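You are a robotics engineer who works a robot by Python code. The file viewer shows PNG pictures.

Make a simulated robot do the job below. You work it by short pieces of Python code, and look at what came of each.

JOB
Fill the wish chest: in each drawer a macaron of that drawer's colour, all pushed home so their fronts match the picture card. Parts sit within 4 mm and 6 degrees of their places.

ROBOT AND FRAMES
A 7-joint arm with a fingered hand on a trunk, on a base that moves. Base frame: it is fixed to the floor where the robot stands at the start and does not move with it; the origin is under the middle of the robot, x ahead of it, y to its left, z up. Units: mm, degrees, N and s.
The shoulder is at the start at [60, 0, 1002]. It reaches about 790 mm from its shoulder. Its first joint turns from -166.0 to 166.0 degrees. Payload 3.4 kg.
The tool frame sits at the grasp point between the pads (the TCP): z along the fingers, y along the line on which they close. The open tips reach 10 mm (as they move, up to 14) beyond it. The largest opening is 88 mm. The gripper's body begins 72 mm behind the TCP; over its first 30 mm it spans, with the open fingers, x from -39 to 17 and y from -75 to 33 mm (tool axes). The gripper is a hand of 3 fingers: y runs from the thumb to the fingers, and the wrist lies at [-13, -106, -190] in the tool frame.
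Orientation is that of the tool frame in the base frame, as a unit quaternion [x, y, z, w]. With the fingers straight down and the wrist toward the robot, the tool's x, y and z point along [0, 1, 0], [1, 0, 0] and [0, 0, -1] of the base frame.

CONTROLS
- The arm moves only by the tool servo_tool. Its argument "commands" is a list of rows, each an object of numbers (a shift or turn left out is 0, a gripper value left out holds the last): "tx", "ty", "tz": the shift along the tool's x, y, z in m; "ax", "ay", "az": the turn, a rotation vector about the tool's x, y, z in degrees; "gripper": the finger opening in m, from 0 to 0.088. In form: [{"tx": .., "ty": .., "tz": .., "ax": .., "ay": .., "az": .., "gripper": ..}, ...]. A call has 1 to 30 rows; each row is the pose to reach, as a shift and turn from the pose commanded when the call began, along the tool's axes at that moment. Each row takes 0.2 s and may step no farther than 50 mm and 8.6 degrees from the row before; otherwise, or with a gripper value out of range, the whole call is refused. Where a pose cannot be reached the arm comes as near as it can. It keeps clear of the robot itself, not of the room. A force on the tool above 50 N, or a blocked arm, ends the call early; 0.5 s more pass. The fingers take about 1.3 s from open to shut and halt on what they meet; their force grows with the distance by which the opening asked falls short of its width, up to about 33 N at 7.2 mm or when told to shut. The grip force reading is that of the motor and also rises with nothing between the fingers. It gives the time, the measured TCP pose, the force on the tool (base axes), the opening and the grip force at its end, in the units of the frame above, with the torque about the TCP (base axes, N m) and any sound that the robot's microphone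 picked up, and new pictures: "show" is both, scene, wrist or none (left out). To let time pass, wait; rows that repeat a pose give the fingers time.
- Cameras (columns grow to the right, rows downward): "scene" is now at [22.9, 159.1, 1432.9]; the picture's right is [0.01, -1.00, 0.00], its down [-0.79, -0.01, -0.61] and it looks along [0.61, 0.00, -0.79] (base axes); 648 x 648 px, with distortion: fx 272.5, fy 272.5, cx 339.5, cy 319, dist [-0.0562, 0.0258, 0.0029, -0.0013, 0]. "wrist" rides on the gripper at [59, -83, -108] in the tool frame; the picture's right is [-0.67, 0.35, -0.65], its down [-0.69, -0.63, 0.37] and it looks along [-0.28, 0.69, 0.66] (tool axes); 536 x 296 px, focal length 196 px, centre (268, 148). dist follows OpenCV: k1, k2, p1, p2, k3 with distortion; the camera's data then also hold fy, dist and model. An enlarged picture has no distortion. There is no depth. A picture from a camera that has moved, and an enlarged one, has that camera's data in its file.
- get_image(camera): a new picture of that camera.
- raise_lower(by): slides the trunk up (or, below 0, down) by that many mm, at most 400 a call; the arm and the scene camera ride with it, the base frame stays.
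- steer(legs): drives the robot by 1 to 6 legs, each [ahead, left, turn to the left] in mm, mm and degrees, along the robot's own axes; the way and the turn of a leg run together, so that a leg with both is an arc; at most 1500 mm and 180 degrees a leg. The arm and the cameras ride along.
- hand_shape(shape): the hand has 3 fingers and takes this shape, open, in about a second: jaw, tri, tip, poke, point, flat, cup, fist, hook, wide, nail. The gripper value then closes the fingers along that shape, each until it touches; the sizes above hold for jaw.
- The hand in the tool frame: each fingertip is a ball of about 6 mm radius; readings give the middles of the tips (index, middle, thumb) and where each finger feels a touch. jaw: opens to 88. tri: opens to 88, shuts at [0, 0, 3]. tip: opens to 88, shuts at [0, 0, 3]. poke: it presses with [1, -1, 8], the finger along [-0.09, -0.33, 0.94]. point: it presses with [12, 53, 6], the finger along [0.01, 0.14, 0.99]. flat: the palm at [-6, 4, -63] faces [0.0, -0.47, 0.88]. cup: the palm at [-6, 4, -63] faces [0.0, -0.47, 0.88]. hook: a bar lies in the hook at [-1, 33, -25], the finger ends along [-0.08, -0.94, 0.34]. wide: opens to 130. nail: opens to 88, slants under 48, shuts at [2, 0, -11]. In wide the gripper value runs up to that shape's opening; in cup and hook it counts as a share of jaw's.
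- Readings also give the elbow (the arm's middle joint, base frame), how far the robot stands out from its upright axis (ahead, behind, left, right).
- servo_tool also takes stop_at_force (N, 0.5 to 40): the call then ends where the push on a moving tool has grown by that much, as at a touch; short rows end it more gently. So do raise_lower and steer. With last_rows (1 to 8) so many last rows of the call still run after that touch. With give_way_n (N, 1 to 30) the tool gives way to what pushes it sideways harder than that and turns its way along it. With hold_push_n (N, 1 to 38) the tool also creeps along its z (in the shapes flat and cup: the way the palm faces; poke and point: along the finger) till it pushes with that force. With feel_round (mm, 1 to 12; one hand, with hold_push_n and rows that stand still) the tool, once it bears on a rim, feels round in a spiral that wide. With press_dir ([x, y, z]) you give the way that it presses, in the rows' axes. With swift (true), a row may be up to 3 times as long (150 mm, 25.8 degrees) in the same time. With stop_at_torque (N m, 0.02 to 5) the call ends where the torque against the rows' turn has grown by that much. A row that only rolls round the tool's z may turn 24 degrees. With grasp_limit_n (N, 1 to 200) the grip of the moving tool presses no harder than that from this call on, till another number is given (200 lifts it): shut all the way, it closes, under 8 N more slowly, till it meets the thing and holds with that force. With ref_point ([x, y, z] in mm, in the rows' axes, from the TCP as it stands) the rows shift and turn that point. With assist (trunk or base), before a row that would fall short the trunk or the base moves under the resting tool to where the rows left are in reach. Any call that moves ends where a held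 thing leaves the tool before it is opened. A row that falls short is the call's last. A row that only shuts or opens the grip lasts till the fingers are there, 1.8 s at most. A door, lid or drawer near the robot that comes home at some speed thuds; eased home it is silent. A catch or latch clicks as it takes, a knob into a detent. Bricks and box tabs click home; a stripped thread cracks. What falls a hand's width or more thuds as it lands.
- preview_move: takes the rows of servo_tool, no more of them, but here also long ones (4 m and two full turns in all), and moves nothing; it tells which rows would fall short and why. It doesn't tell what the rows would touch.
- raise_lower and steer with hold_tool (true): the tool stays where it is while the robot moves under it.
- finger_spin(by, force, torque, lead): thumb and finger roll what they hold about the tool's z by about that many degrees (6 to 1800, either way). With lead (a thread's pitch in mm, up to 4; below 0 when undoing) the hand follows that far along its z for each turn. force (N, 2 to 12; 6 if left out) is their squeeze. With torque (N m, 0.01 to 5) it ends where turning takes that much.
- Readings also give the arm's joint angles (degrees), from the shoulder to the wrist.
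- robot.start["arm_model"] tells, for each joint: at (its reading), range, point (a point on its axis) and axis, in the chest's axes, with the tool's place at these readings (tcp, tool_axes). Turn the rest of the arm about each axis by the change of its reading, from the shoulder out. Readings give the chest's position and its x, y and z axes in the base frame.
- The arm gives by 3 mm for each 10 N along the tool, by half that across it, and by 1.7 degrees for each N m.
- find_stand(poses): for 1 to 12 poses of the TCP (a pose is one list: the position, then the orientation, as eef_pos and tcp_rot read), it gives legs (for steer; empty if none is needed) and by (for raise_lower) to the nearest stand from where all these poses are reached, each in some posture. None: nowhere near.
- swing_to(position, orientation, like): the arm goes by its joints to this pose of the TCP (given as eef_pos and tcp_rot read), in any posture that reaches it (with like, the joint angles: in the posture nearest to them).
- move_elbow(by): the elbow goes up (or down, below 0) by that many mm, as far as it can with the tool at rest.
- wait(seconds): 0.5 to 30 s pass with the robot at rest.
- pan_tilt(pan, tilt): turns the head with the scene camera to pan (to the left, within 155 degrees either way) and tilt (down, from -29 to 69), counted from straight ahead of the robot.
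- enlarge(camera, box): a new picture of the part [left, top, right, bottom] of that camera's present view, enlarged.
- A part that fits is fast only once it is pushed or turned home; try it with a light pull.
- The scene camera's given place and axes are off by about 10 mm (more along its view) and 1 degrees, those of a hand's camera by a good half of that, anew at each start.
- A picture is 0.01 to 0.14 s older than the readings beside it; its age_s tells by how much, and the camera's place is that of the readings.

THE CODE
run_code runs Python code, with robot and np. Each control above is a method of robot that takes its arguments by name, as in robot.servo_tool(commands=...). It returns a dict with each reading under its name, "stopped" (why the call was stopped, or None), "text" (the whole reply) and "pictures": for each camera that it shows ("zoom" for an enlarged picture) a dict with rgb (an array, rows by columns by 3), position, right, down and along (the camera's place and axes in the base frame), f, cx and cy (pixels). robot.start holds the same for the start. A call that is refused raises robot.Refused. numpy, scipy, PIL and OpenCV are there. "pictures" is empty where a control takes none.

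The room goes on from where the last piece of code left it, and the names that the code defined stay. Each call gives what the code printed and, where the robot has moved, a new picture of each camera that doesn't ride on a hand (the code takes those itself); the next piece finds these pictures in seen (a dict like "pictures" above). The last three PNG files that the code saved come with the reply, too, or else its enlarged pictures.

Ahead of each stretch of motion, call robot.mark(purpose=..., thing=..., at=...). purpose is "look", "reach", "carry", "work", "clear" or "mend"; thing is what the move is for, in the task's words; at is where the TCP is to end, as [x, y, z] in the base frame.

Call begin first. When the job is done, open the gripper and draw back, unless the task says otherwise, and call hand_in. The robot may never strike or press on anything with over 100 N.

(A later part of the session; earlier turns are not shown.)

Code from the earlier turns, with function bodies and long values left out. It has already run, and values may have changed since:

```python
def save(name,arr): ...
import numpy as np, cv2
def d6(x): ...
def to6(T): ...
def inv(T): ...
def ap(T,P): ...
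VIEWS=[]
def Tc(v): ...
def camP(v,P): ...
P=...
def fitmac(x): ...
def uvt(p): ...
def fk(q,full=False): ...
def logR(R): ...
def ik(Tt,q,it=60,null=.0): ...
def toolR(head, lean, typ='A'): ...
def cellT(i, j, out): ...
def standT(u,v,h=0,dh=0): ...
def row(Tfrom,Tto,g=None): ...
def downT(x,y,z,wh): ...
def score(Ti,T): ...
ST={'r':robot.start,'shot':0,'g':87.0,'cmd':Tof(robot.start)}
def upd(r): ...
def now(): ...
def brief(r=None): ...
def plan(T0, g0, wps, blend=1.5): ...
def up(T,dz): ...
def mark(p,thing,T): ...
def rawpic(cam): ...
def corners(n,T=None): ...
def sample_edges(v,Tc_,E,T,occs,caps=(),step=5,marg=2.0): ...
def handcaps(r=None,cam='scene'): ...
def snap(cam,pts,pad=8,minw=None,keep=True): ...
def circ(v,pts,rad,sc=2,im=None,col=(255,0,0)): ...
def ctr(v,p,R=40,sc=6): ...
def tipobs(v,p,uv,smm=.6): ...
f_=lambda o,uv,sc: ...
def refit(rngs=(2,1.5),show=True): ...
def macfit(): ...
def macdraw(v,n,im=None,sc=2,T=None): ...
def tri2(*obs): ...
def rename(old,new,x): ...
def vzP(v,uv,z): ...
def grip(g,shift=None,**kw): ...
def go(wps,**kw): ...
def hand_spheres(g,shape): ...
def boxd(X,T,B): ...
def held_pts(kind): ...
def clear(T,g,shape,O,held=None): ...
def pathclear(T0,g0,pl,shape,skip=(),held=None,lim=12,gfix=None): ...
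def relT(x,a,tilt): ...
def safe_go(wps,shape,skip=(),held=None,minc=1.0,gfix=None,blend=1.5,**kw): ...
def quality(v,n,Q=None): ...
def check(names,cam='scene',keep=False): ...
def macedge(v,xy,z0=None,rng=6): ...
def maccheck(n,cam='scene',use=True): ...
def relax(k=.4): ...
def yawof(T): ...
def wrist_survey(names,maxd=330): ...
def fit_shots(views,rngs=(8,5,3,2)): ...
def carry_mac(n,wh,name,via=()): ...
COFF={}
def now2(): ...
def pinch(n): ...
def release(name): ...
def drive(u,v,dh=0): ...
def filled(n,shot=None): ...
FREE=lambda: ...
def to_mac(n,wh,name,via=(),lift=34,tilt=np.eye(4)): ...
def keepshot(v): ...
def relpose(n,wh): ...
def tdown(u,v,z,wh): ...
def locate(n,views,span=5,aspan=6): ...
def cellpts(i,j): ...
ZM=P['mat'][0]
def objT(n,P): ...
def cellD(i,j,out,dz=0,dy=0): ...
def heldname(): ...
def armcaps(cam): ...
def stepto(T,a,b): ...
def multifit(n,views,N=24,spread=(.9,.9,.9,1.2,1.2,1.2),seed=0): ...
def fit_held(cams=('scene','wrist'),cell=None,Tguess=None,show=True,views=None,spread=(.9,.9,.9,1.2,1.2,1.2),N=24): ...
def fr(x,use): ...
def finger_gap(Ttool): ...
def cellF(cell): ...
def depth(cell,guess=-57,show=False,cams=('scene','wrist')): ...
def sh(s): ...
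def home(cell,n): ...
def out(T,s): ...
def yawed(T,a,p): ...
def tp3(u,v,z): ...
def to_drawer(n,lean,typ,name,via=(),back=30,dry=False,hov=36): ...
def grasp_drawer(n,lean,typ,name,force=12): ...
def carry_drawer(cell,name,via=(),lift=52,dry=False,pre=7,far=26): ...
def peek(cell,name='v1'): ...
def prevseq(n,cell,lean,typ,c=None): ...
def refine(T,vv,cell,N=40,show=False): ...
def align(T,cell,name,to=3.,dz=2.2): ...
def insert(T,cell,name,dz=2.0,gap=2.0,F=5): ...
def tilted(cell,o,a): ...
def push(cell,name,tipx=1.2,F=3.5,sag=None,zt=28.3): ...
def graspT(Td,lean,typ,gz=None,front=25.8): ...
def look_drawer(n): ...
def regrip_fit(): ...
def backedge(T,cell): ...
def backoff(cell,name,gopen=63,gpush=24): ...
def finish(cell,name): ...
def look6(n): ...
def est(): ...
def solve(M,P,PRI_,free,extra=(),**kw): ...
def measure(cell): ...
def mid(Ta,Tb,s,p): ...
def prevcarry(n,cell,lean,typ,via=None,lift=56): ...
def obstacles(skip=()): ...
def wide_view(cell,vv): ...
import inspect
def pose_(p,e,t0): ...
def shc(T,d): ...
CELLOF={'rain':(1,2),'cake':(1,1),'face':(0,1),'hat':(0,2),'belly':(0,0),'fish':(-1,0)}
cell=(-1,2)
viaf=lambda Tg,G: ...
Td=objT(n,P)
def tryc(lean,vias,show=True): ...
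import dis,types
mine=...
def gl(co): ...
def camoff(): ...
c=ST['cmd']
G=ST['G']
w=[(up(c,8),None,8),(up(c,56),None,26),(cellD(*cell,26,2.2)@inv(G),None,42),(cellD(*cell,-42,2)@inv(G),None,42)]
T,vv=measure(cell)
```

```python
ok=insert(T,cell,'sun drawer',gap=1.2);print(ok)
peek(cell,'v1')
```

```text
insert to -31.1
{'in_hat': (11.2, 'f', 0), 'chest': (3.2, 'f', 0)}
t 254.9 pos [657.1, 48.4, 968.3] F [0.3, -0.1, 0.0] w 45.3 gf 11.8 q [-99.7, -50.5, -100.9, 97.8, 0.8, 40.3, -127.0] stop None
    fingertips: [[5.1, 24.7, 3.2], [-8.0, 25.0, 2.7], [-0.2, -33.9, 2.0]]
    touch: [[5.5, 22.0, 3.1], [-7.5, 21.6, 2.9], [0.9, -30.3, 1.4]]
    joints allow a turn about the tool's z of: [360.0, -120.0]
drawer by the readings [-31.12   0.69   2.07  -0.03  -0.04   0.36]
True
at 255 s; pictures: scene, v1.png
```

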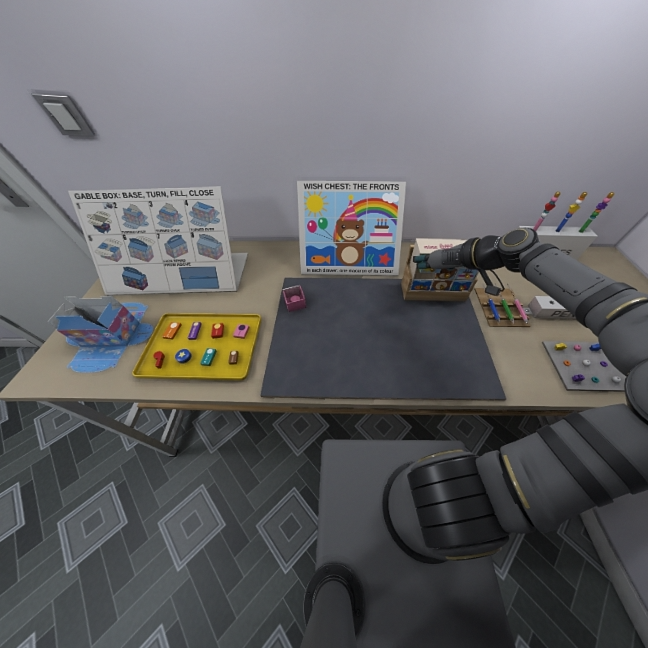

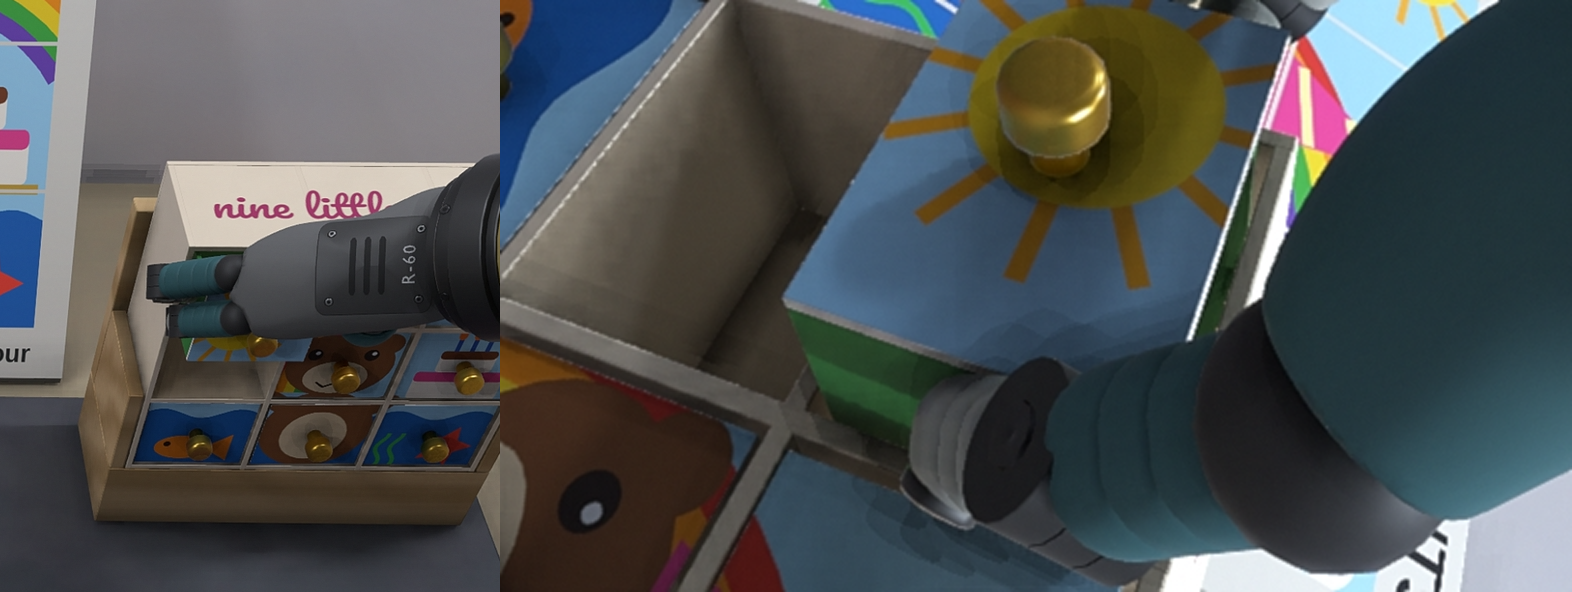

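```python
src=inspect.getsource(backoff).replace('front+10.5','front+13').replace('gopen=63','gopen=66');exec(src,globals())
def settle(cell,name):
    o=to6(inv(cellT(*cell,0))@est()@ST['G'])[0]
    backoff(cell,name);res=[];vv=None
    for a in (9.3,0):
        T,vv=fit_held(cell=cell,Tguess=tilted(cell,o,a),views=vv,spread=(1.2,.5,.5,.4,1.2,1.2),N=40,show=False)
        res.append((max(quality(v,heldname())[0] for v in vv if v.cam=='wrist'),to6(inv(cellT(*cell,0))@T)))
    q,X=max(res,key=lambda r:r[0]);print('best',q,X.round(2));peek(cell,'v1');return q,X
q,X=settle(cell,'sun drawer')
```

```text
front 24.8 tip 9.9 back by 27.9 dy 2.0
{'in_hat': (8.1, 'f', 0), 'chest': (4.8, 'f', 0)}
t 258.5 pos [630.8, 37.8, 968.5] F [0.2, 0.5, -1.0] w 22.3 gf 0.1 q [-91.9, -49.6, -96.6, 104.6, 1.4, 39.5, -128.0] stop None
    fingertips: [[5.1, 17.1, 3.2], [-8.9, 18.5, 3.0], [0.5, -19.1, 2.5]]
    joints allow a turn about the tool's z of: [360.0, -130.0]
tips in cell frame [ 46.94 -17.33  19.99  37.21 -18.73  30.06  44.22  18.87  23.8 ]
held [ 0.11 -1.19  0.21 -2.21 -2.64  2.2 ] sd [0.28 0.21 0.19 0.21 0.48 0.26] scores [np.float64(0.48), np.float64(0.39), np.float64(0.37), np.float64(0.36), np.float64(0.35)] fit [('s', (0.56, 43), (0.88, 269)), ('w', (0.53, 86), (0.92, 244)), ('w', (0.54, 59), (0.88, 263))]
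   shots [('scene', array([-0.01, -0.08, -0.13,  0.01, -0.01,  0.04])), ('wrist', array([ 1.14, -0.97, -0.01,  0.02, -0.09,  0.06]))]
   in cell frame [-30.92  -1.19   0.87  -2.02   6.66   2.38] back edge y,z [-1.55  3.87]
held [ 1.5   0.61 -0.04  0.01 -0.09  0.18] sd [0.18 0.18 0.08 0.13 0.13 0.25] scores [np.float64(0.82), np.float64(0.82), np.float64(0.82), np.float64(0.82), np.float64(0.82)] fit [('s', (0.74, 46), (0.88, 273)), ('w', (0.92, 104), (0.93, 246)), ('w', (0.9, 70), (0.88, 263))]
   shots [('scene', array([-0.01,  0.08, -0.11,  0.01, -0.  ,  0.03])), ('wrist', array([ 1.36, -0.95,  0.13, -0.  , -0.14,  0.11]))]
   in cell frame [-29.62   0.61  -0.04   0.01  -0.09   0.18] back edge y,z [ 0.52 -0.09]
best 0.92 [-29.62   0.61  -0.04   0.01  -0.09   0.18]
at 259 s; pictures: scene, v1.png
```

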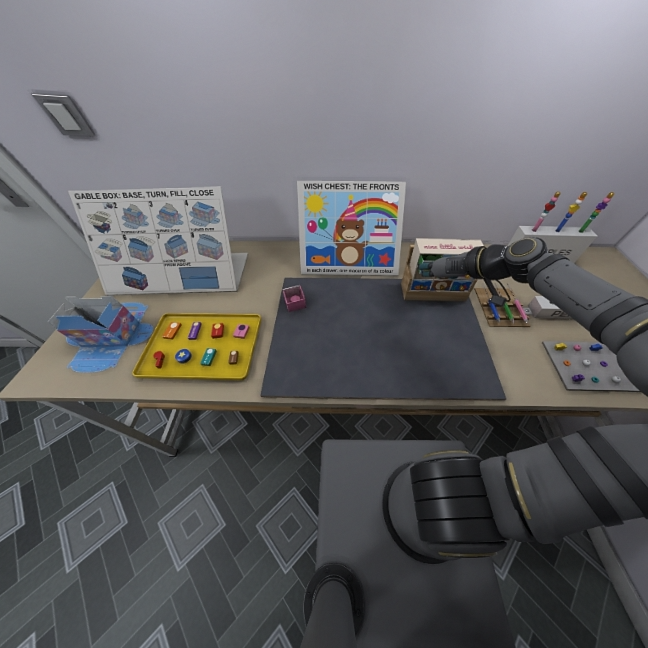

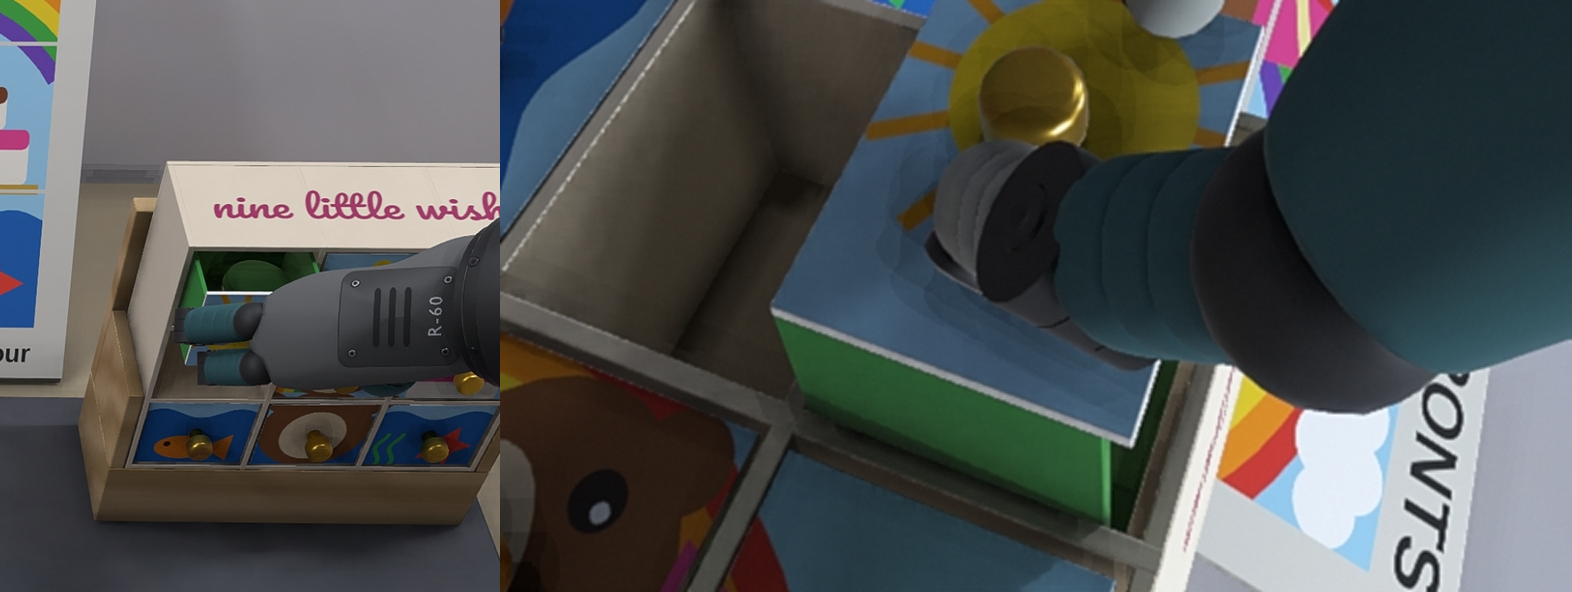

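```python
push(cell,'sun drawer',tipx=1.6,F=2.8,zt=28.3)
peek(cell,'v1')
```

```text
{'chest': (3.5, 'f', 0)}
t 261.5 pos [663.2, 47.6, 967.7] F [-1.9, -0.3, -1.0] w 23.3 gf 0.0 q [-101.2, -51.6, -101.5, 95.8, -0.6, 40.9, -126.3] stop stopped in row 12: the force on the tool changed by as much as was asked; the commanded pose now lies on the row's line, as far along as the tool got
    fingertips: [[4.5, 18.4, 2.8], [-8.9, 18.5, 3.0], [0.5, -19.1, 2.5]]
    touch: [-, [-12.9, 15.5, 8.9], -]
    joints allow a turn about the tool's z of: [360.0, -120.0]
    stopped in row 12: the force on the tool changed by as much as was asked; the commanded pose now lies on the row's line, as far along as the tool got
tips in cell frame [ 13.   -18.63  19.97   3.39 -18.73  29.31  10.38  18.87  23.  ] push 1.9052948108117
at 262 s; pictures: scene, v1.png
```

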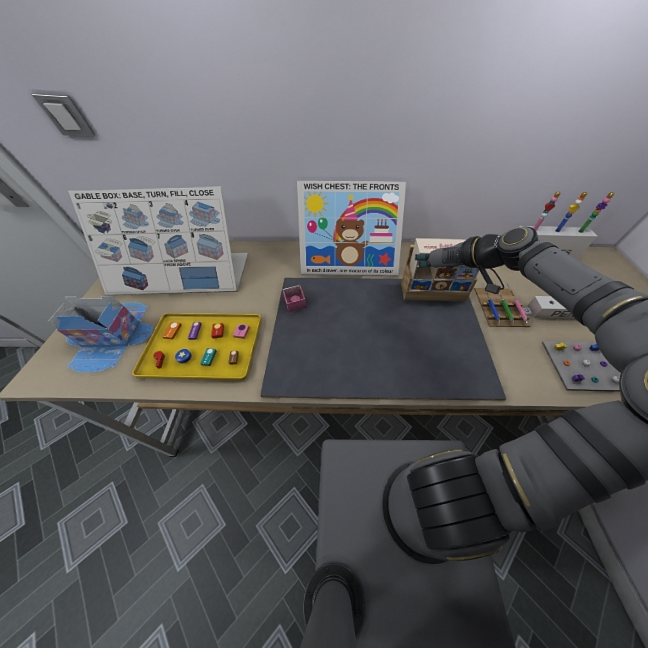

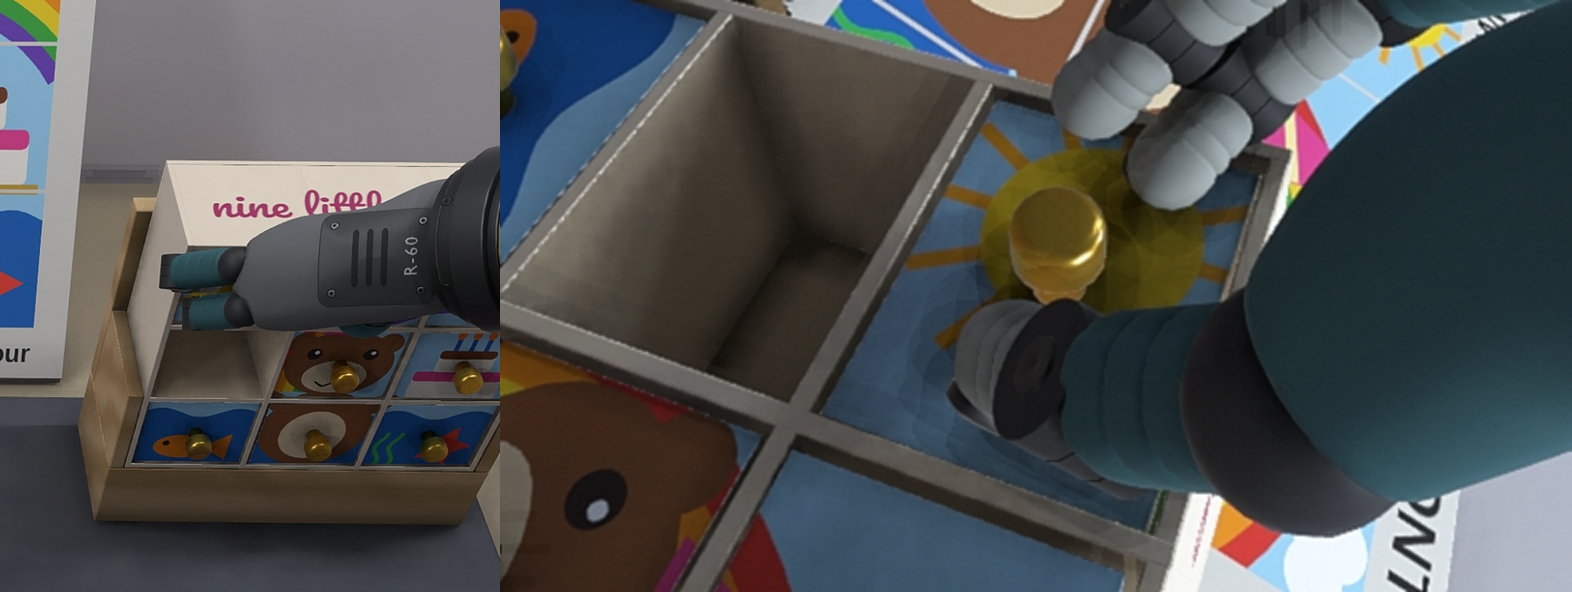

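```python
home(cell,'sun');CELLOF['sun']=cell
n='pinkL+';cell=(-1,1)
vs_=check(['chest',n])
for lean,typ in ((25,'A'),(32,'A'),(40,'A'),(32,'B'),(40,'B')):
    prevseq(n,cell,lean,typ)
def pose7(T):
    from scipy.spatial.transform import Rotation as Ro
    return [float(x) for x in np.r_[T[:3,3],Ro.from_matrix(T[:3,:3]).as_quat()]]
for lean,typ in ((32,'A'),(40,'A')):
    Td=objT(n,P);Tg=graspT(Td,lean,typ);G=inv(Tg)@Td
    print(lean,typ,robot.find_stand(poses=[pose7(T) for T in (Tg,up(Tg,55),cellD(*cell,26,2)@inv(G),cellD(*cell,-45,2)@inv(G))])['text'])
```

```text
chest scene shift [ 0.18  0.27  0.01 -0.19] fit (0.89, 323)
pinkL+ scene shift [-0.39  0.27 -1.24] fit (0.56, 160)
pinkL+ 25 A would fall short: row 2, 3, 4, 5, 6, 7 (row 2: joint 1 at its end (1 is at the shoulder); short by 156.0 mm and 66.0 degrees; another posture of the arm reaches the last pose; with assist the robot looks for a place from which the rows are in reach)
fingertips at the last pose, as now bent (base frame): [[658.0, 65.0, 919.0], [670.0, 69.0, 925.0], [673.0, 31.0, 921.0]]
pinkL+ 32 A would fall short: row 2, 3, 4, 5 (row 2: joint 1 at its end (1 is at the shoulder); short by 164.0 mm and 68.0 degrees; another posture of the arm reaches the last pose; with assist the robot looks for a place from which the rows are in reach)
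fingertips at the last pose, as now bent (base frame): [[658.0, 65.0, 919.0], [669.0, 68.0, 926.0], [672.0, 31.0, 922.0]]
pinkL+ 40 A would fall short: row 2, 3, 4, 5 (row 2: joint 1 at its end (1 is at the shoulder); short by 173.0 mm and 71.0 degrees; another posture of the arm reaches the last pose; with assist the robot looks for a place from which the rows are in reach)
fingertips at the last pose, as now bent (base frame): [[658.0, 65.0, 919.0], [668.0, 68.0, 928.0], [672.0, 31.0, 922.0]]
pinkL+ 32 B would fall short: row 2, 3, 4, 5 (row 2: joint 1 at its end (1 is at the shoulder); short by 150.0 mm and 31.0 degrees; another posture of the arm reaches the last pose; with assist the robot looks for a place from which the rows are in reach)
fingertips at the last pose, as now bent (base frame): [[679.0, 34.0, 926.0], [668.0, 30.0, 919.0], [664.0, 68.0, 924.0]]
pinkL+ 40 B would fall short: row 2, 3, 4, 5 (row 2: joint 1 at its end (1 is at the shoulder); short by 162.0 mm and 37.0 degrees; another posture of the arm reaches the last pose; with assist the robot looks for a place from which the rows are in reach)
fingertips at the last pose, as now bent (base frame): [[678.0, 34.0, 927.0], [668.0, 30.0, 918.0], [664.0, 68.0, 924.0]]
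32 A legs: [[225.0, 150.0, 0.0]]
by: 100.0
40 A legs: [[225.0, 225.0, 0.0]]
by: 100.0
at 262 s; pictures: scene, 711_zoom.png, 712_zoom.png
```

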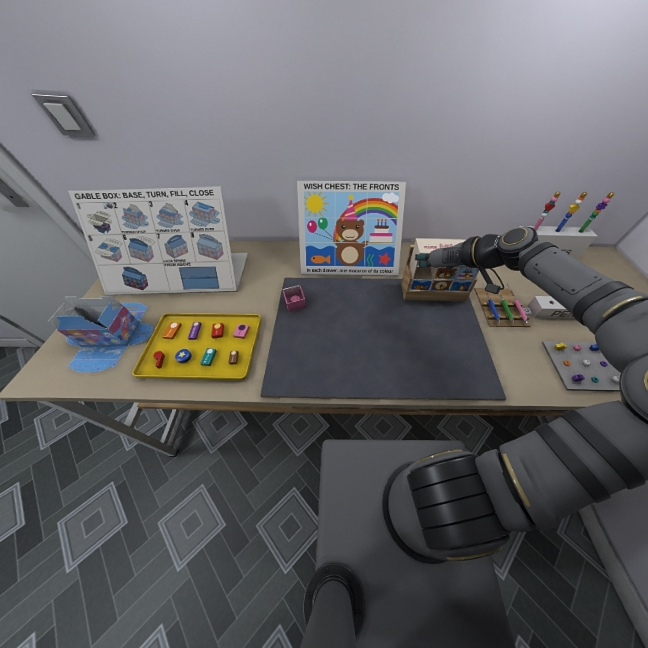

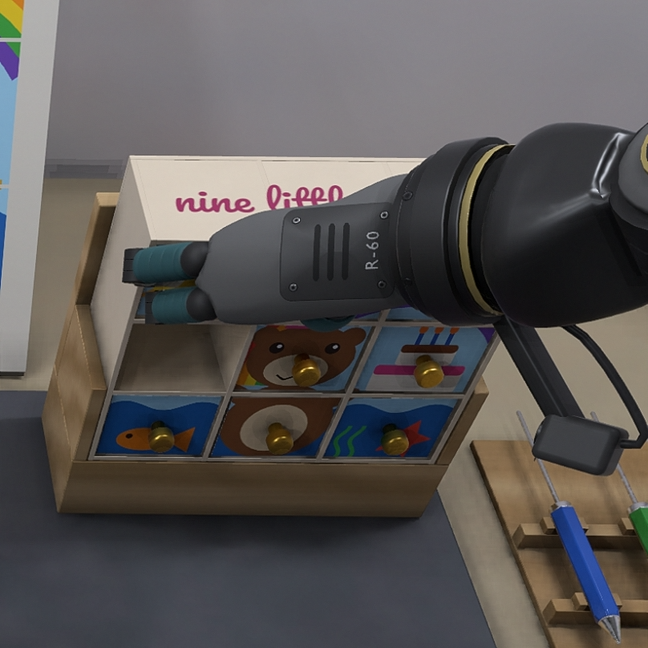

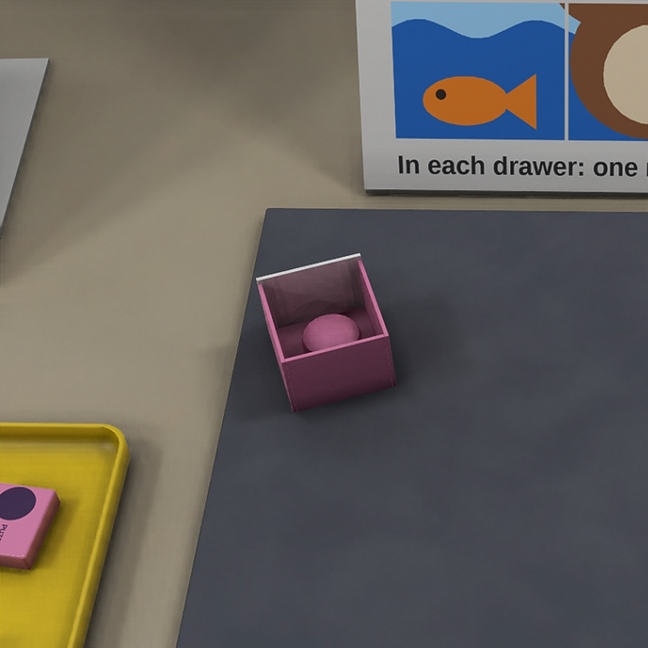

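```python
vg=snap('scene',[tp3(200,250,810),tp3(520,250,810),tp3(520,450,1060),tp3(150,450,1060)],keep=False)
print([a for a in dir(vg) if not a.startswith('_')])
save('v1',cv2.resize(vg.rgb,None,fx=1.5,fy=1.5,interpolation=cv2.INTER_CUBIC))
O_=obstacles(())
for k_ in ('card','table','pens'): print(k_,O_[k_])
```

```text
['T', 'Tn', 'cam', 'caps', 'cx', 'cy', 'f', 'h', 'img', 'objs', 'pr', 'r', 'ray', 'rgb', 'samp', 'shot', 'w']
card (array([[  0.96,  -0.29,   0.  , 332.73],
       [  0.29,   0.96,   0.  , 100.46],
       [  0.  ,   0.  ,   1.  ,   0.  ],
       [  0.  ,   0.  ,   0.  ,   1.  ]]), array([[[ 418., -115.,  800.],
        [ 520.,  240., 1120.]]]))
table (array([[  0.96,  -0.29,   0.  , 332.73],
       [  0.29,   0.96,   0.  , 100.46],
       [  0.  ,   0.  ,   1.  ,   0.  ],
       [  0.  ,   0.  ,   0.  ,   1.  ]]), array([[[    0.  , -1200.  ,   700.  ],
        [  600.  ,  1200.  ,   809.67]]]))
pens (array([[  0.96,  -0.29,   0.  , 332.73],
       [  0.29,   0.96,   0.  , 100.46],
       [  0.  ,   0.  ,   1.  ,   0.  ],
       [  0.  ,   0.  ,   0.  ,   1.  ]]), array([[[ 210.  , -500.  ,  700.  ],
        [ 390.  , -335.  ,  837.67]],

       [[ 200.  , -720.  ,  700.  ],
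        [ 330.  , -480.  ,  869.67]],

       [[ 330.  , -700.  ,  700.  ],
        [ 450.  , -380.  , 1039.67]]]))
at 262 s; pictures: v1.png
```

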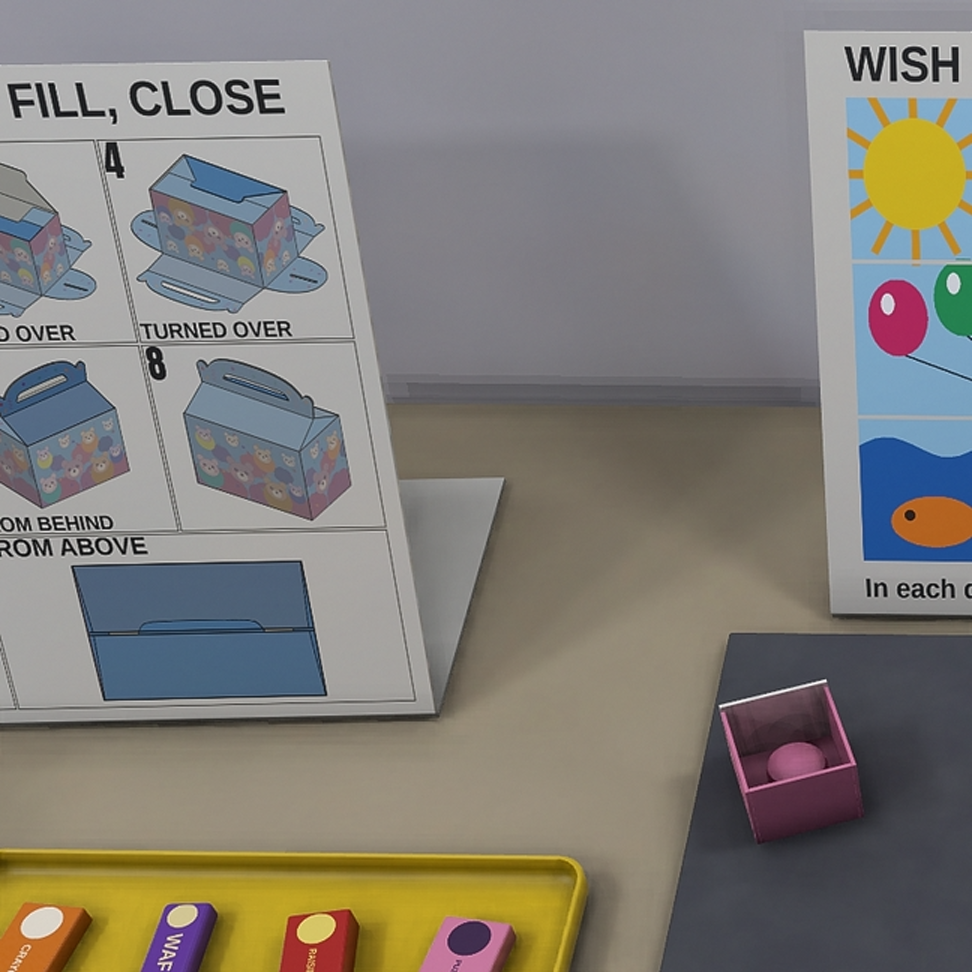

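```python
Tc=camP(vg,P)
def bp(px,z=None,u=None):
    d_=Tc[:3,:3]@np.array([(px[0]/1.5-vg.cx)/vg.f,(px[1]/1.5-vg.cy)/vg.f,1.]);o_=Tc[:3,3]
    if z is not None: return o_+d_*(z-o_[2])/d_[2]
    return o_,d_
ZT=ZM-6
for nm_,px in dict(gable_br=(438,716),gable_bl=(0,723),gable_foot=(505,479),wish_bl=(831,616),wish_b=(970,619),mat_c=(731,633),wall=(600,405),tray=(570,860)).items():
    p_=bp(px,ZT if nm_ not in('mat_c','tray') else ZM+(8 if nm_=='tray' else 0));print(nm_,uvt(p_).round(0))
# top corners: same u as the bottom corner
for nm_,px,u0 in (('gable_tr',(328,61),uvt(bp((438,716),ZT))[0]),('wish_tl',(805,31),uvt(bp((831,616),ZT))[0])):
    o_,d_=bp(px);a_=uvt(o_);b_=uvt(o_+d_*1000);s_=(u0-a_[0])/(b_[0]-a_[0])*1000;p_=o_+d_*s_;print(nm_,uvt(p_).round(0),p_[2].round())
Td=objT(n,P);X,R,K=hand_spheres(72,'jaw')
for lean in (20,25,32,40):
    Tg=graspT(Td,lean,'A')
    print(lean,{k_:(np.r_[uvt(ap(Tg,p_)),ap(Tg,p_)[2]].round(0)) for k_,p_ in dict(tcp=[0,0,0],cam=[59,-83,-108],wrist=[-13,-106,-190]).items()})
print(X.round(0)[K!='f'],R[K!='f'].round(0))
```

```text
gable_br [407. 348.]
gable_bl [630. 340.]
gable_foot [416. 538.]
wish_bl [214. 425.]
wish_b [139. 424.]
mat_c [264. 405.]
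wall [374. 609.]
tray [315. 244.]
gable_tr [407. 482.] 1072.0
wish_tl [214. 571.] 1045.0
20 {'tcp': array([223., 317., 835.]), 'cam': array([333., 375., 916.]), 'wrist': array([ 340.,  330., 1018.])}
25 {'tcp': array([223., 317., 835.]), 'cam': array([335., 382., 908.]), 'wrist': array([ 346.,  345., 1012.])}
32 {'tcp': array([223., 318., 835.]), 'cam': array([338., 390., 895.]), 'wrist': array([ 354.,  365., 1003.])}
40 {'tcp': array([223., 318., 835.]), 'cam': array([341., 397., 879.]), 'wrist': array([362., 387., 989.])}
[[   3.  -39.  -46.]
 [   3.  -37.  -50.]
 [   3.  -35.  -54.]
 [   4.  -33.  -59.]
 [   4.  -32.  -64.]
 [   4.  -30.  -68.]
 [   2.   14.  -76.]
 [   2.    9.  -79.]
 [   1.    3.  -82.]
 [   1.   -2.  -86.]
 [   0.   -8.  -89.]
 [   0.  -13.  -92.]
 [  -0.  -18.  -95.]
 [  -1.  -24.  -98.]
 [  -1.  -29. -102.]
 [  -2.  -35. -105.]
 [  -2.  -40. -108.]
 [ -12.   14.  -76.]
 [ -13.    9.  -79.]
 [ -13.    4.  -82.]
 [ -14.   -1.  -85.]
 [ -15.   -6.  -88.]
 [ -15.  -11.  -91.]
 [ -16.  -15.  -93.]
 [ -16.  -20.  -96.]
 [ -17.  -25.  -99.]
 [ -18.  -30. -102.]
 [ -18.  -35. -105.]
 [ -19.  -40. -108.]
 [ -13.  -58. -126.]
 [ -13.  -70. -142.]
 [ -13.  -82. -158.]
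 [ -13.  -94. -174.]
 [ -13. -106. -190.]
 [  66.  -92. -117.]
 [  60.  -98. -124.]
 [  60.  -95. -125.]
 [  55.  -92. -126.]
 [  50.  -90. -128.]
 [  45.  -88. -129.]
 [  40.  -85. -130.]
 [  35.  -82. -131.]
 [  30.  -80. -132.]
 [  25.  -78. -134.]
 [  20.  -75. -135.]] [11. 12. 13. 15. 16. 17. 17. 17. 18. 18. 19. 19. 19. 20. 20. 21. 21. 15. 16. 16. 17. 17. 18. 18. 19. 19. 20. 20. 21. 44. 46. 48. 50. 52. 25. 25. 14. 14. 14.
 14. 14. 14. 14. 14. 14.]
at 262 s; pictures: none, as the robot has not moved
```

```python
_obst3=obstacles
def obstacles(skip=()):
    O=_obst3(skip);Tt=O['table'][0] if 'table' in O else _obst3(())['table'][0]
    a_=np.degrees(np.arctan2(134,269))
    O['gable']=(Tt@d6([346,0,803,0,0,0])@d6([0,0,0,0,a_,0]),np.array([[[-3.,405,0],[60,900,305]]]))
    return O
print(ap(obstacles()['gable'][0],[[0,405,0],[0,405,301]]).round(),[uvt(p_).round() for p_ in ap(obstacles()['gable'][0],[[0,405,0],[0,405,301]])])
for lean in (24,28,32):
    Tg=graspT(Td,lean,'A');G=inv(Tg)@Td;tool=lambda o,dz=2:cellD(*cell,o,dz)@inv(G)
    tips_=np.array([[4.5,26.4,2.9],[-9.2,26.3,2.9]])
    print(lean,'grasp',pathclear(up(Tg,60),72,[(Tg,64)],'jaw',lim=70),'\n   cell',pathclear(tool(0),52,[(tool(-30),52)],'jaw',gfix=52,lim=25),'push',pathclear(tool(-20,0),24,[(tool(-42,0),24)],'jaw',lim=25))
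u0,v0=uvt(ST['r']['chest position'])
def shiftT(T,D): T=T.copy();T[:3,3]-=D;return T
def cycle(us,vs_,lean,vias1,vias2,full=True,hov=75):
    D=tp3(us,vs_,0)-tp3(u0,v0,0);c=ST['cmd'];Tg=graspT(Td,lean,'A');G=inv(Tg)@Td
    H=shiftT(up(Tg,hov),D);c1=out(c,35)
    w1=[(c1,None,25)]+[(mid(c1,H,s,tp3(*p_)),None,45) for s,p_ in vias1]+[(H,None,45)]
    p1=[T for T,g in plan(c,0,w1)];seq=p1[1::2] if len(p1)%2==0 else p1[::2]
    n1=len(seq)
    if full:
        Te=cellD(*cell,26,2.2)@inv(G);L=up(Tg,56)
        p2=[T for T,g in plan(L,0,[(mid(L,Te,s,tp3(*p_)),None,45) for s,p_ in vias2]+[(Te,None,42)])]
        k_=max(2,int(np.ceil(len(p2)/(27-n1))))
        seq=seq+[shiftT(T,D) for T in [Tg,L]+p2[::-1][::k_][::-1]+[cellD(*cell,-44,2)@inv(G)]]
    t=robot.preview_move(commands=[row(c,T) for T in seq])['text'].split('\n')[0]
    print((us,vs_,lean),vias1,vias2 if full else '',len(p1),n1,len(seq),t[:190])
for vias1 in ([],[(.5,(-40,160,950))],[(.5,(0,120,940))],[(.4,(-60,120,950))],[(.6,(40,120,930))],[(.35,(-20,150,930))]):
    cycle(140,-212,28,vias1,[],full=False)
```

```text
[[ 547.  588.  803.]
 [ 675.  627. 1072.]] [array([405., 346.]), array([405., 480.])]
24 grasp {'pinkL+': (5.5, 'f', 0), 'card': (48.5, 'h', 0), 'table': (13.6, 'f', 0), 'gable': (31.9, 'c', 0)} 
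   cell {'in_face': (11.0, 'f', 0), 'in_hat': (13.7, 'f', 0), 'in_sun': (12.4, 'f', 0), 'chest': (3.0, 'f', 0)} push {'in_face': (7.1, 'f', 0), 'in_hat': (9.7, 'f', 0), 'in_belly': (24.9, 'f', 0), 'in_fish': (22.3, 'f', 0), 'in_sun': (-0.5, 'f', 0), 'chest': (-6.0, 'f', 0)}
28 grasp {'pinkL+': (5.6, 'f', 0), 'card': (43.7, 'h', 0), 'table': (13.3, 'f', 0), 'gable': (27.6, 'c', 0)} 
   cell {'in_face': (11.2, 'f', 0), 'in_hat': (15.5, 'f', 0), 'in_sun': (13.0, 'f', 0), 'chest': (3.3, 'f', 0)} push {'in_face': (7.7, 'f', 0), 'in_hat': (11.1, 'f', 0), 'in_fish': (22.1, 'f', 0), 'in_sun': (0.6, 'f', 0), 'chest': (-5.0, 'f', 0)}
32 grasp {'pinkL+': (5.6, 'f', 0), 'card': (39.1, 'h', 0), 'table': (13.1, 'f', 0), 'gable': (24.7, 'c', 0)} 
   cell {'in_face': (11.4, 'f', 0), 'in_hat': (17.3, 'f', 0), 'in_sun': (13.5, 'f', 0), 'chest': (3.7, 'f', 0)} push {'in_face': (8.1, 'f', 0), 'in_hat': (12.5, 'f', 0), 'in_fish': (21.9, 'f', 0), 'in_sun': (1.8, 'f', 0), 'chest': (-4.1, 'f', 0)}
(140, -212, 28) []  24 12 12 would fall short: row 11, 12 (row 11: joint 1, 6 at its end (1 is at the shoulder); short by 16.0 mm and 15.0 degrees; another posture of the arm reaches the last pose; with assist the robot
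(140, -212, 28) [(0.5, (-40, 160, 950))]  24 12 12 every row is in reach
(140, -212, 28) [(0.5, (0, 120, 940))]  24 12 12 would fall short: row 5 (row 5: joint 4 at its end (1 is at the shoulder); short by 21.0 mm and 8.0 degrees; another posture of the arm reaches the last pose; with assist the robot looks for
(140, -212, 28) [(0.4, (-60, 120, 950))]  24 12 12 would fall short: row 4, 5, 6, 7 (row 4: joint 4 at its end (1 is at the shoulder); short by 9.0 mm and 3.0 degrees; another posture of the arm reaches the last pose; with assist the robot l
(140, -212, 28) [(0.6, (40, 120, 930))]  24 12 12 every row is in reach
(140, -212, 28) [(0.35, (-20, 150, 930))]  24 12 12 would fall short: row 4, 5 (row 4: joint 4 at its end (1 is at the shoulder); short by 10.0 mm and 3.0 degrees; another posture of the arm reaches the last pose; with assist the robot looks
at 262 s; pictures: scene
```

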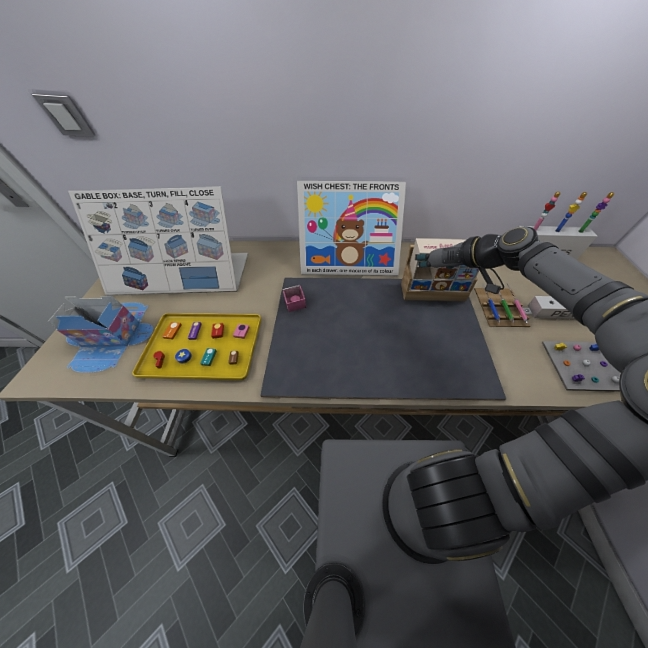

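```python
v1_=[(.5,(-40,160,950))]
for us in (100,140,180):
    for lean in (28,32):
        for v2_ in ([],[(.5,(60,200,915))]):
            cycle(us,-212,lean,v1_,v2_)
# push clearance with the tip at the face
for lean in (28,32):
    G=inv(graspT(np.eye(4),lean,'A'));Tt=cellD(*cell,-30,2)@inv(G);Fc=cellF(cell)
    tp_=ap(inv(Fc)@Tt,[-8.9,18.5,3.]);Tt[:3,3]+=Fc[:3,:3]@(np.array([3,-18.7,28.3])-tp_)
    print(lean,pathclear(Tt,24,[(Tt,24)],'jaw',lim=25))
```

```text
(100, -212, 28) [(0.5, (-40, 160, 950))] [] 24 12 27 would fall short: row 21, 22, 23, 24, 25, 26, 27 (row 21: joint 7 at its end (1 is at the shoulder); short by 7.0 mm and 3.0 degrees; another posture of the arm reaches the last pose; with a
(100, -212, 28) [(0.5, (-40, 160, 950))] [(0.5, (60, 200, 915))] 24 12 27 would fall short: row 22, 23, 24, 25, 26, 27 (row 22: joint 7 at its end (1 is at the shoulder); short by 14.0 mm and 5.0 degrees; another posture of the arm reaches the last pose; with assi
(100, -212, 32) [(0.5, (-40, 160, 950))] [] 24 12 27 would fall short: row 12, 13, 14, 22 (row 12: joint 6 at its end (1 is at the shoulder); short by 4.0 mm and 2.0 degrees; another posture of the arm reaches the last pose; with assist the ro
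(100, -212, 32) [(0.5, (-40, 160, 950))] [(0.5, (60, 200, 915))] 24 12 27 would fall short: row 12, 13, 14, 22, 23, 24, 25, 26, 27 (row 12: joint 6 at its end (1 is at the shoulder); short by 4.0 mm and 2.0 degrees; another posture of the arm reaches the last pose
(140, -212, 28) [(0.5, (-40, 160, 950))] [] 24 12 27 would fall short: row 22, 23, 24, 25, 26, 27 (row 22: joint 7 at its end (1 is at the shoulder); short by 23.0 mm and 9.0 degrees; another posture of the arm reaches the last pose; with assi
(140, -212, 28) [(0.5, (-40, 160, 950))] [(0.5, (60, 200, 915))] 24 12 27 would fall short: row 22, 23, 24, 25, 26, 27 (row 22: joint 7 at its end (1 is at the shoulder); short by 24.0 mm and 9.0 degrees; another posture of the arm reaches the last pose; with assi
(140, -212, 32) [(0.5, (-40, 160, 950))] [] 24 12 27 would fall short: row 22, 23, 24, 25, 26, 27 (row 22: joint 7 at its end (1 is at the shoulder); short by 16.0 mm and 7.0 degrees; another posture of the arm reaches the last pose; with assi
(140, -212, 32) [(0.5, (-40, 160, 950))] [(0.5, (60, 200, 915))] 24 12 27 would fall short: row 22, 23, 24, 25, 26, 27 (row 22: joint 7 at its end (1 is at the shoulder); short by 18.0 mm and 7.0 degrees; another posture of the arm reaches the last pose; with assi
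(180, -212, 28) [(0.5, (-40, 160, 950))] [] 24 12 27 would fall short: row 22, 23, 24, 25, 26, 27 (row 22: joint 7 at its end (1 is at the shoulder); short by 32.0 mm and 13.0 degrees; no clear posture reaches the last pose from here; it does 
(180, -212, 28) [(0.5, (-40, 160, 950))] [(0.5, (60, 200, 915))] 24 12 27 would fall short: row 22, 23, 24, 25, 26, 27 (row 22: joint 7 at its end (1 is at the shoulder); short by 35.0 mm and 13.0 degrees; no clear posture reaches the last pose from here; it does 
(180, -212, 32) [(0.5, (-40, 160, 950))] [] 24 12 27 would fall short: row 22, 23, 24, 25, 26, 27 (row 22: joint 7 at its end (1 is at the shoulder); short by 25.0 mm and 10.0 degrees; another posture of the arm reaches the last pose; with ass
(180, -212, 32) [(0.5, (-40, 160, 950))] [(0.5, (60, 200, 915))] 24 12 27 would fall short: row 22, 23, 24, 25, 26, 27 (row 22: joint 7 at its end (1 is at the shoulder); short by 28.0 mm and 10.0 degrees; another posture of the arm reaches the last pose; with ass
28 {'in_face': (11.4, 'f', 0), 'in_hat': (14.8, 'f', 0), 'in_sun': (3.9, 'f', 0), 'chest': (-0.8, 'f', 0)}
32 {'in_face': (11.3, 'f', 0), 'in_hat': (15.7, 'f', 0), 'in_sun': (4.8, 'f', 0), 'chest': (-0.4, 'f', 0)}
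at 262 s; pictures: scene
```

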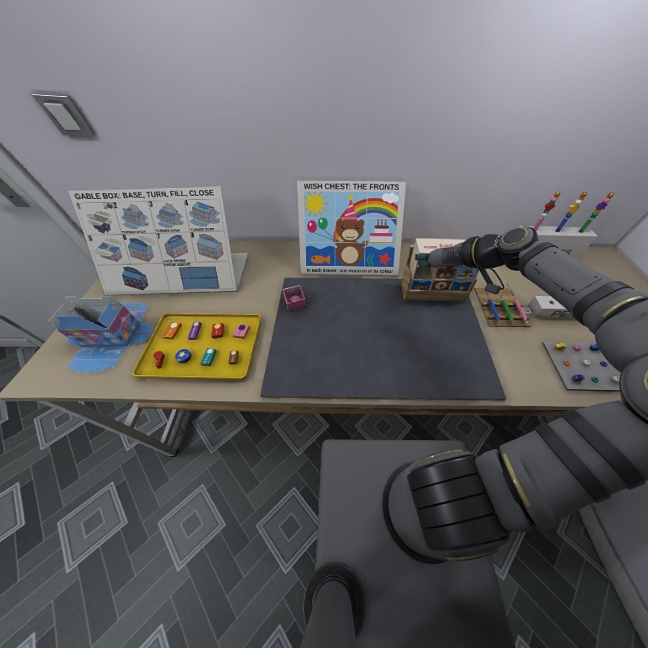

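```python
import time
def midt(Ta,Tb,s,p,tilt=0):
    T=mid(Ta,Tb,s,p);return T@d6([0,0,0,0,tilt,0])
# sign check: which turn about tool y raises the lean for type A
Ta_=graspT(np.eye(4),28,'A');Tb_=graspT(np.eye(4),40,'A');print(to6(inv(Ta_)@Tb_))
SG=np.sign(to6(inv(Ta_)@Tb_)[4])
def cycle2(us,vs_,lean,vias1,vias2,hov=75):
    D=tp3(us,vs_,0)-tp3(u0,v0,0);c=ST['cmd'];Tg=graspT(Td,lean,'A');G=inv(Tg)@Td
    H=shiftT(up(Tg,hov),D);c1=out(c,35)
    seq=[c1]+[mid(c1,H,s,tp3(*p_)) for s,p_ in vias1]+[H];n1=len(seq)
    Te=cellD(*cell,26,2.2)@inv(G);L=up(Tg,56)
    p2=[T for T,g in plan(L,0,[(midt(L,Te,s,tp3(*p_),SG*tl),None,45) for s,p_,tl in vias2]+[(Te,None,42)])]
    k_=int(np.ceil(len(p2)/(27-n1)))
    seq=seq+[shiftT(T,D) for T in [Tg,L]+p2[::-1][::k_][::-1]+[cellD(*cell,-44,2)@inv(G)]]
    t=robot.preview_move(commands=[row(c,T) for T in seq])['text'].split('\n')[0]
    return len(p2),t
t00=time.time()
for us,lean in ((100,28),(125,32),(150,36),(170,40)):
    for v2_ in ([],[(.6,(20,230,890),0)],[(.7,(20,230,890),12)],[(.8,(80,200,890),0)],[(.5,(-60,200,900),0)],[(.8,(80,200,890),12)],[(.7,(0,150,890),0)]):
        m_,t=cycle2(us,-212,lean,v1_,v2_);print(us,lean,v2_,m_,t[:140])
print(time.time()-t00)
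```

```text
[  1.07   0.    -0.57   0.   -12.     0.  ]
100 28 [] 23 would fall short: row 18, 20, 21, 22, 23, 24, 25, 26, 27, 28, 29 (row 18: joint 7 at its end (1 is at the shoulder); short by 6.0 mm and 3.0
100 28 [(0.6, (20, 230, 890), 0)] 23 every row is in reach
100 28 [(0.7, (20, 230, 890), 12)] 23 every row is in reach
100 28 [(0.8, (80, 200, 890), 0)] 24 every row is in reach
100 28 [(0.5, (-60, 200, 900), 0)] 23 would fall short: row 19, 20, 21, 22, 23, 24, 25, 26, 27, 28, 29 (row 19: joint 7 at its end (1 is at the shoulder); short by 8.0 mm and 7.0
100 28 [(0.8, (80, 200, 890), 12)] 24 would fall short: row 20, 21, 22, 23, 24 (row 20: joint 4 at its end (1 is at the shoulder); short by 11.0 mm and 7.0 degrees; another postu
100 28 [(0.7, (0, 150, 890), 0)] 23 would fall short: row 18, 19, 20, 21, 22, 23, 24, 25, 26, 27, 28, 29 (row 18: joint 4 at its end (1 is at the shoulder); short by 19.0 mm an
125 32 [] 23 every row is in reach
125 32 [(0.6, (20, 230, 890), 0)] 23 every row is in reach
125 32 [(0.7, (20, 230, 890), 12)] 23 every row is in reach
125 32 [(0.8, (80, 200, 890), 0)] 24 every row is in reach
125 32 [(0.5, (-60, 200, 900), 0)] 23 every row is in reach
125 32 [(0.8, (80, 200, 890), 12)] 24 would fall short: row 19, 20, 21, 22, 23, 24, 25 (row 19: joint 4 at its end (1 is at the shoulder); short by 5.0 mm and 3.0 degrees; anothe
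125 32 [(0.7, (0, 150, 890), 0)] 23 would fall short: row 17, 18, 19, 20, 21, 22, 23 (row 17: joint 4 at its end (1 is at the shoulder); short by 6.0 mm and 2.0 degrees; anothe
150 36 [] 23 would fall short: row 18 (row 18: the arm can't take that pose from this posture; short by 5.0 mm and 2.0 degrees; another posture of the ar
150 36 [(0.6, (20, 230, 890), 0)] 23 every row is in reach
150 36 [(0.7, (20, 230, 890), 12)] 23 every row is in reach
150 36 [(0.8, (80, 200, 890), 0)] 24 every row is in reach
150 36 [(0.5, (-60, 200, 900), 0)] 23 every row is in reach
150 36 [(0.8, (80, 200, 890), 12)] 24 would fall short: row 19, 20, 21, 22, 23, 24, 25, 26 (row 19: joint 4 at its end (1 is at the shoulder); short by 10.0 mm and 7.0 degrees; a
150 36 [(0.7, (0, 150, 890), 0)] 23 would fall short: row 17, 18, 19, 20, 21, 22, 23 (row 17: joint 4 at its end (1 is at the shoulder); short by 9.0 mm and 3.0 degrees; anothe
170 40 [] 23 every row is in reach
170 40 [(0.6, (20, 230, 890), 0)] 23 every row is in reach
170 40 [(0.7, (20, 230, 890), 12)] 23 every row is in reach
170 40 [(0.8, (80, 200, 890), 0)] 24 would fall short: row 20, 21, 22 (row 20: joint 4 at its end (1 is at the shoulder); short by 10.0 mm and 6.0 degrees; another posture of th
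170 40 [(0.5, (-60, 200, 900), 0)] 23 every row is in reach
170 40 [(0.8, (80, 200, 890), 12)] 24 would fall short: row 19, 20, 21, 22, 23, 24, 25, 26, 27 (row 19: joint 4 at its end (1 is at the shoulder); short by 13.0 mm and 8.0 degree
170 40 [(0.7, (0, 150, 890), 0)] 23 would fall short: row 17, 18, 19, 20, 21, 22, 23 (row 17: joint 4 at its end (1 is at the shoulder); short by 11.0 mm and 4.0 degrees; anoth
12.046454429626465
at 262 s; pictures: scene
```

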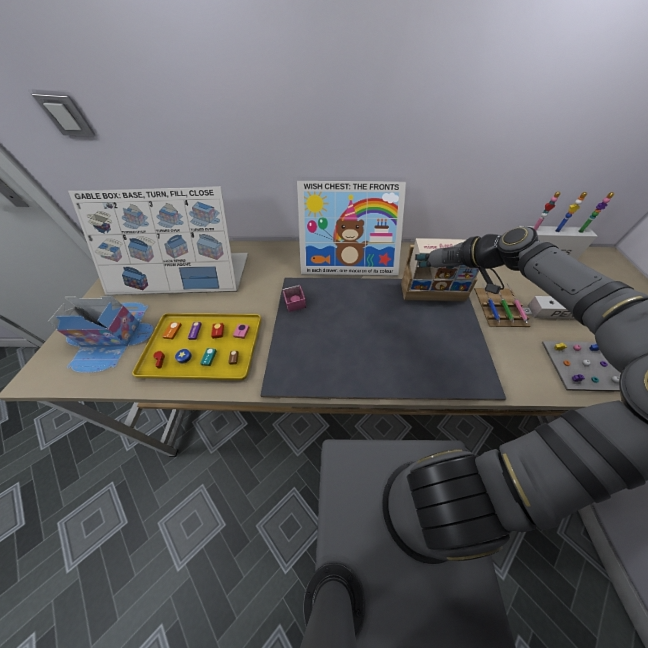

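```python
vf=snap('scene',[tp3(100,-300,0),tp3(1000,-300,0),tp3(100,500,0),tp3(1000,500,0)],keep=False)
im=vf.rgb.copy();Tc=camP(vf,P)
for u_ in (125,392,600):
    for v_ in (-212,55):
        x_=vf.pr(Tc,np.array([tp3(u_,v_,0)]))[0];cv2.circle(im,(int(x_[0]),int(x_[1])),4,(255,255,0),-1);cv2.putText(im,f'{u_},{v_}',(int(x_[0])+5,int(x_[1])),0,.45,(255,255,0),1)
save('v1',im)
US,VS,LEAN=125,-212,32
D=tp3(US,VS,0)-tp3(u0,v0,0);c=ST['cmd'];Tg=graspT(Td,LEAN,'A');H=shiftT(up(Tg,75),D);c1=out(c,35)
w1=[(out(c,15),24,16),(c1,24,28),(mid(c1,H,.5,tp3(-40,160,950)),60,45),(H,72,45)]
pl=plan(c,24,w1);print(len(pl),pathclear(pl[2][0],24,pl[3:],'jaw',lim=60))
print('drive',pathclear(H,72,[(shiftT(up(Tg,75),D*s),72) for s in (.8,.6,.4,.2,0)],'jaw',lim=80))
go(w1,dry=True)
```

```text
24 {'in_hat': (53.1, 'f', 0), 'in_sun': (31.6, 'f', 0), 'chest': (38.6, 'f', 0), 'card': (49.9, 'c', 20)}
drive {'pinkL+': (50.5, 'f', 4), 'card': (24.2, 'c', 2), 'gable': (35.7, 'c', 4)}
24 rows; every row is in reach
fingertips at the last pose, as now bent (base frame): [[592.0, 186.0, 904.0], [583.0, 179.0, 911.0], [567.0, 213.0, 907.0]]
at 262 s; pictures: scene, v1.png
```

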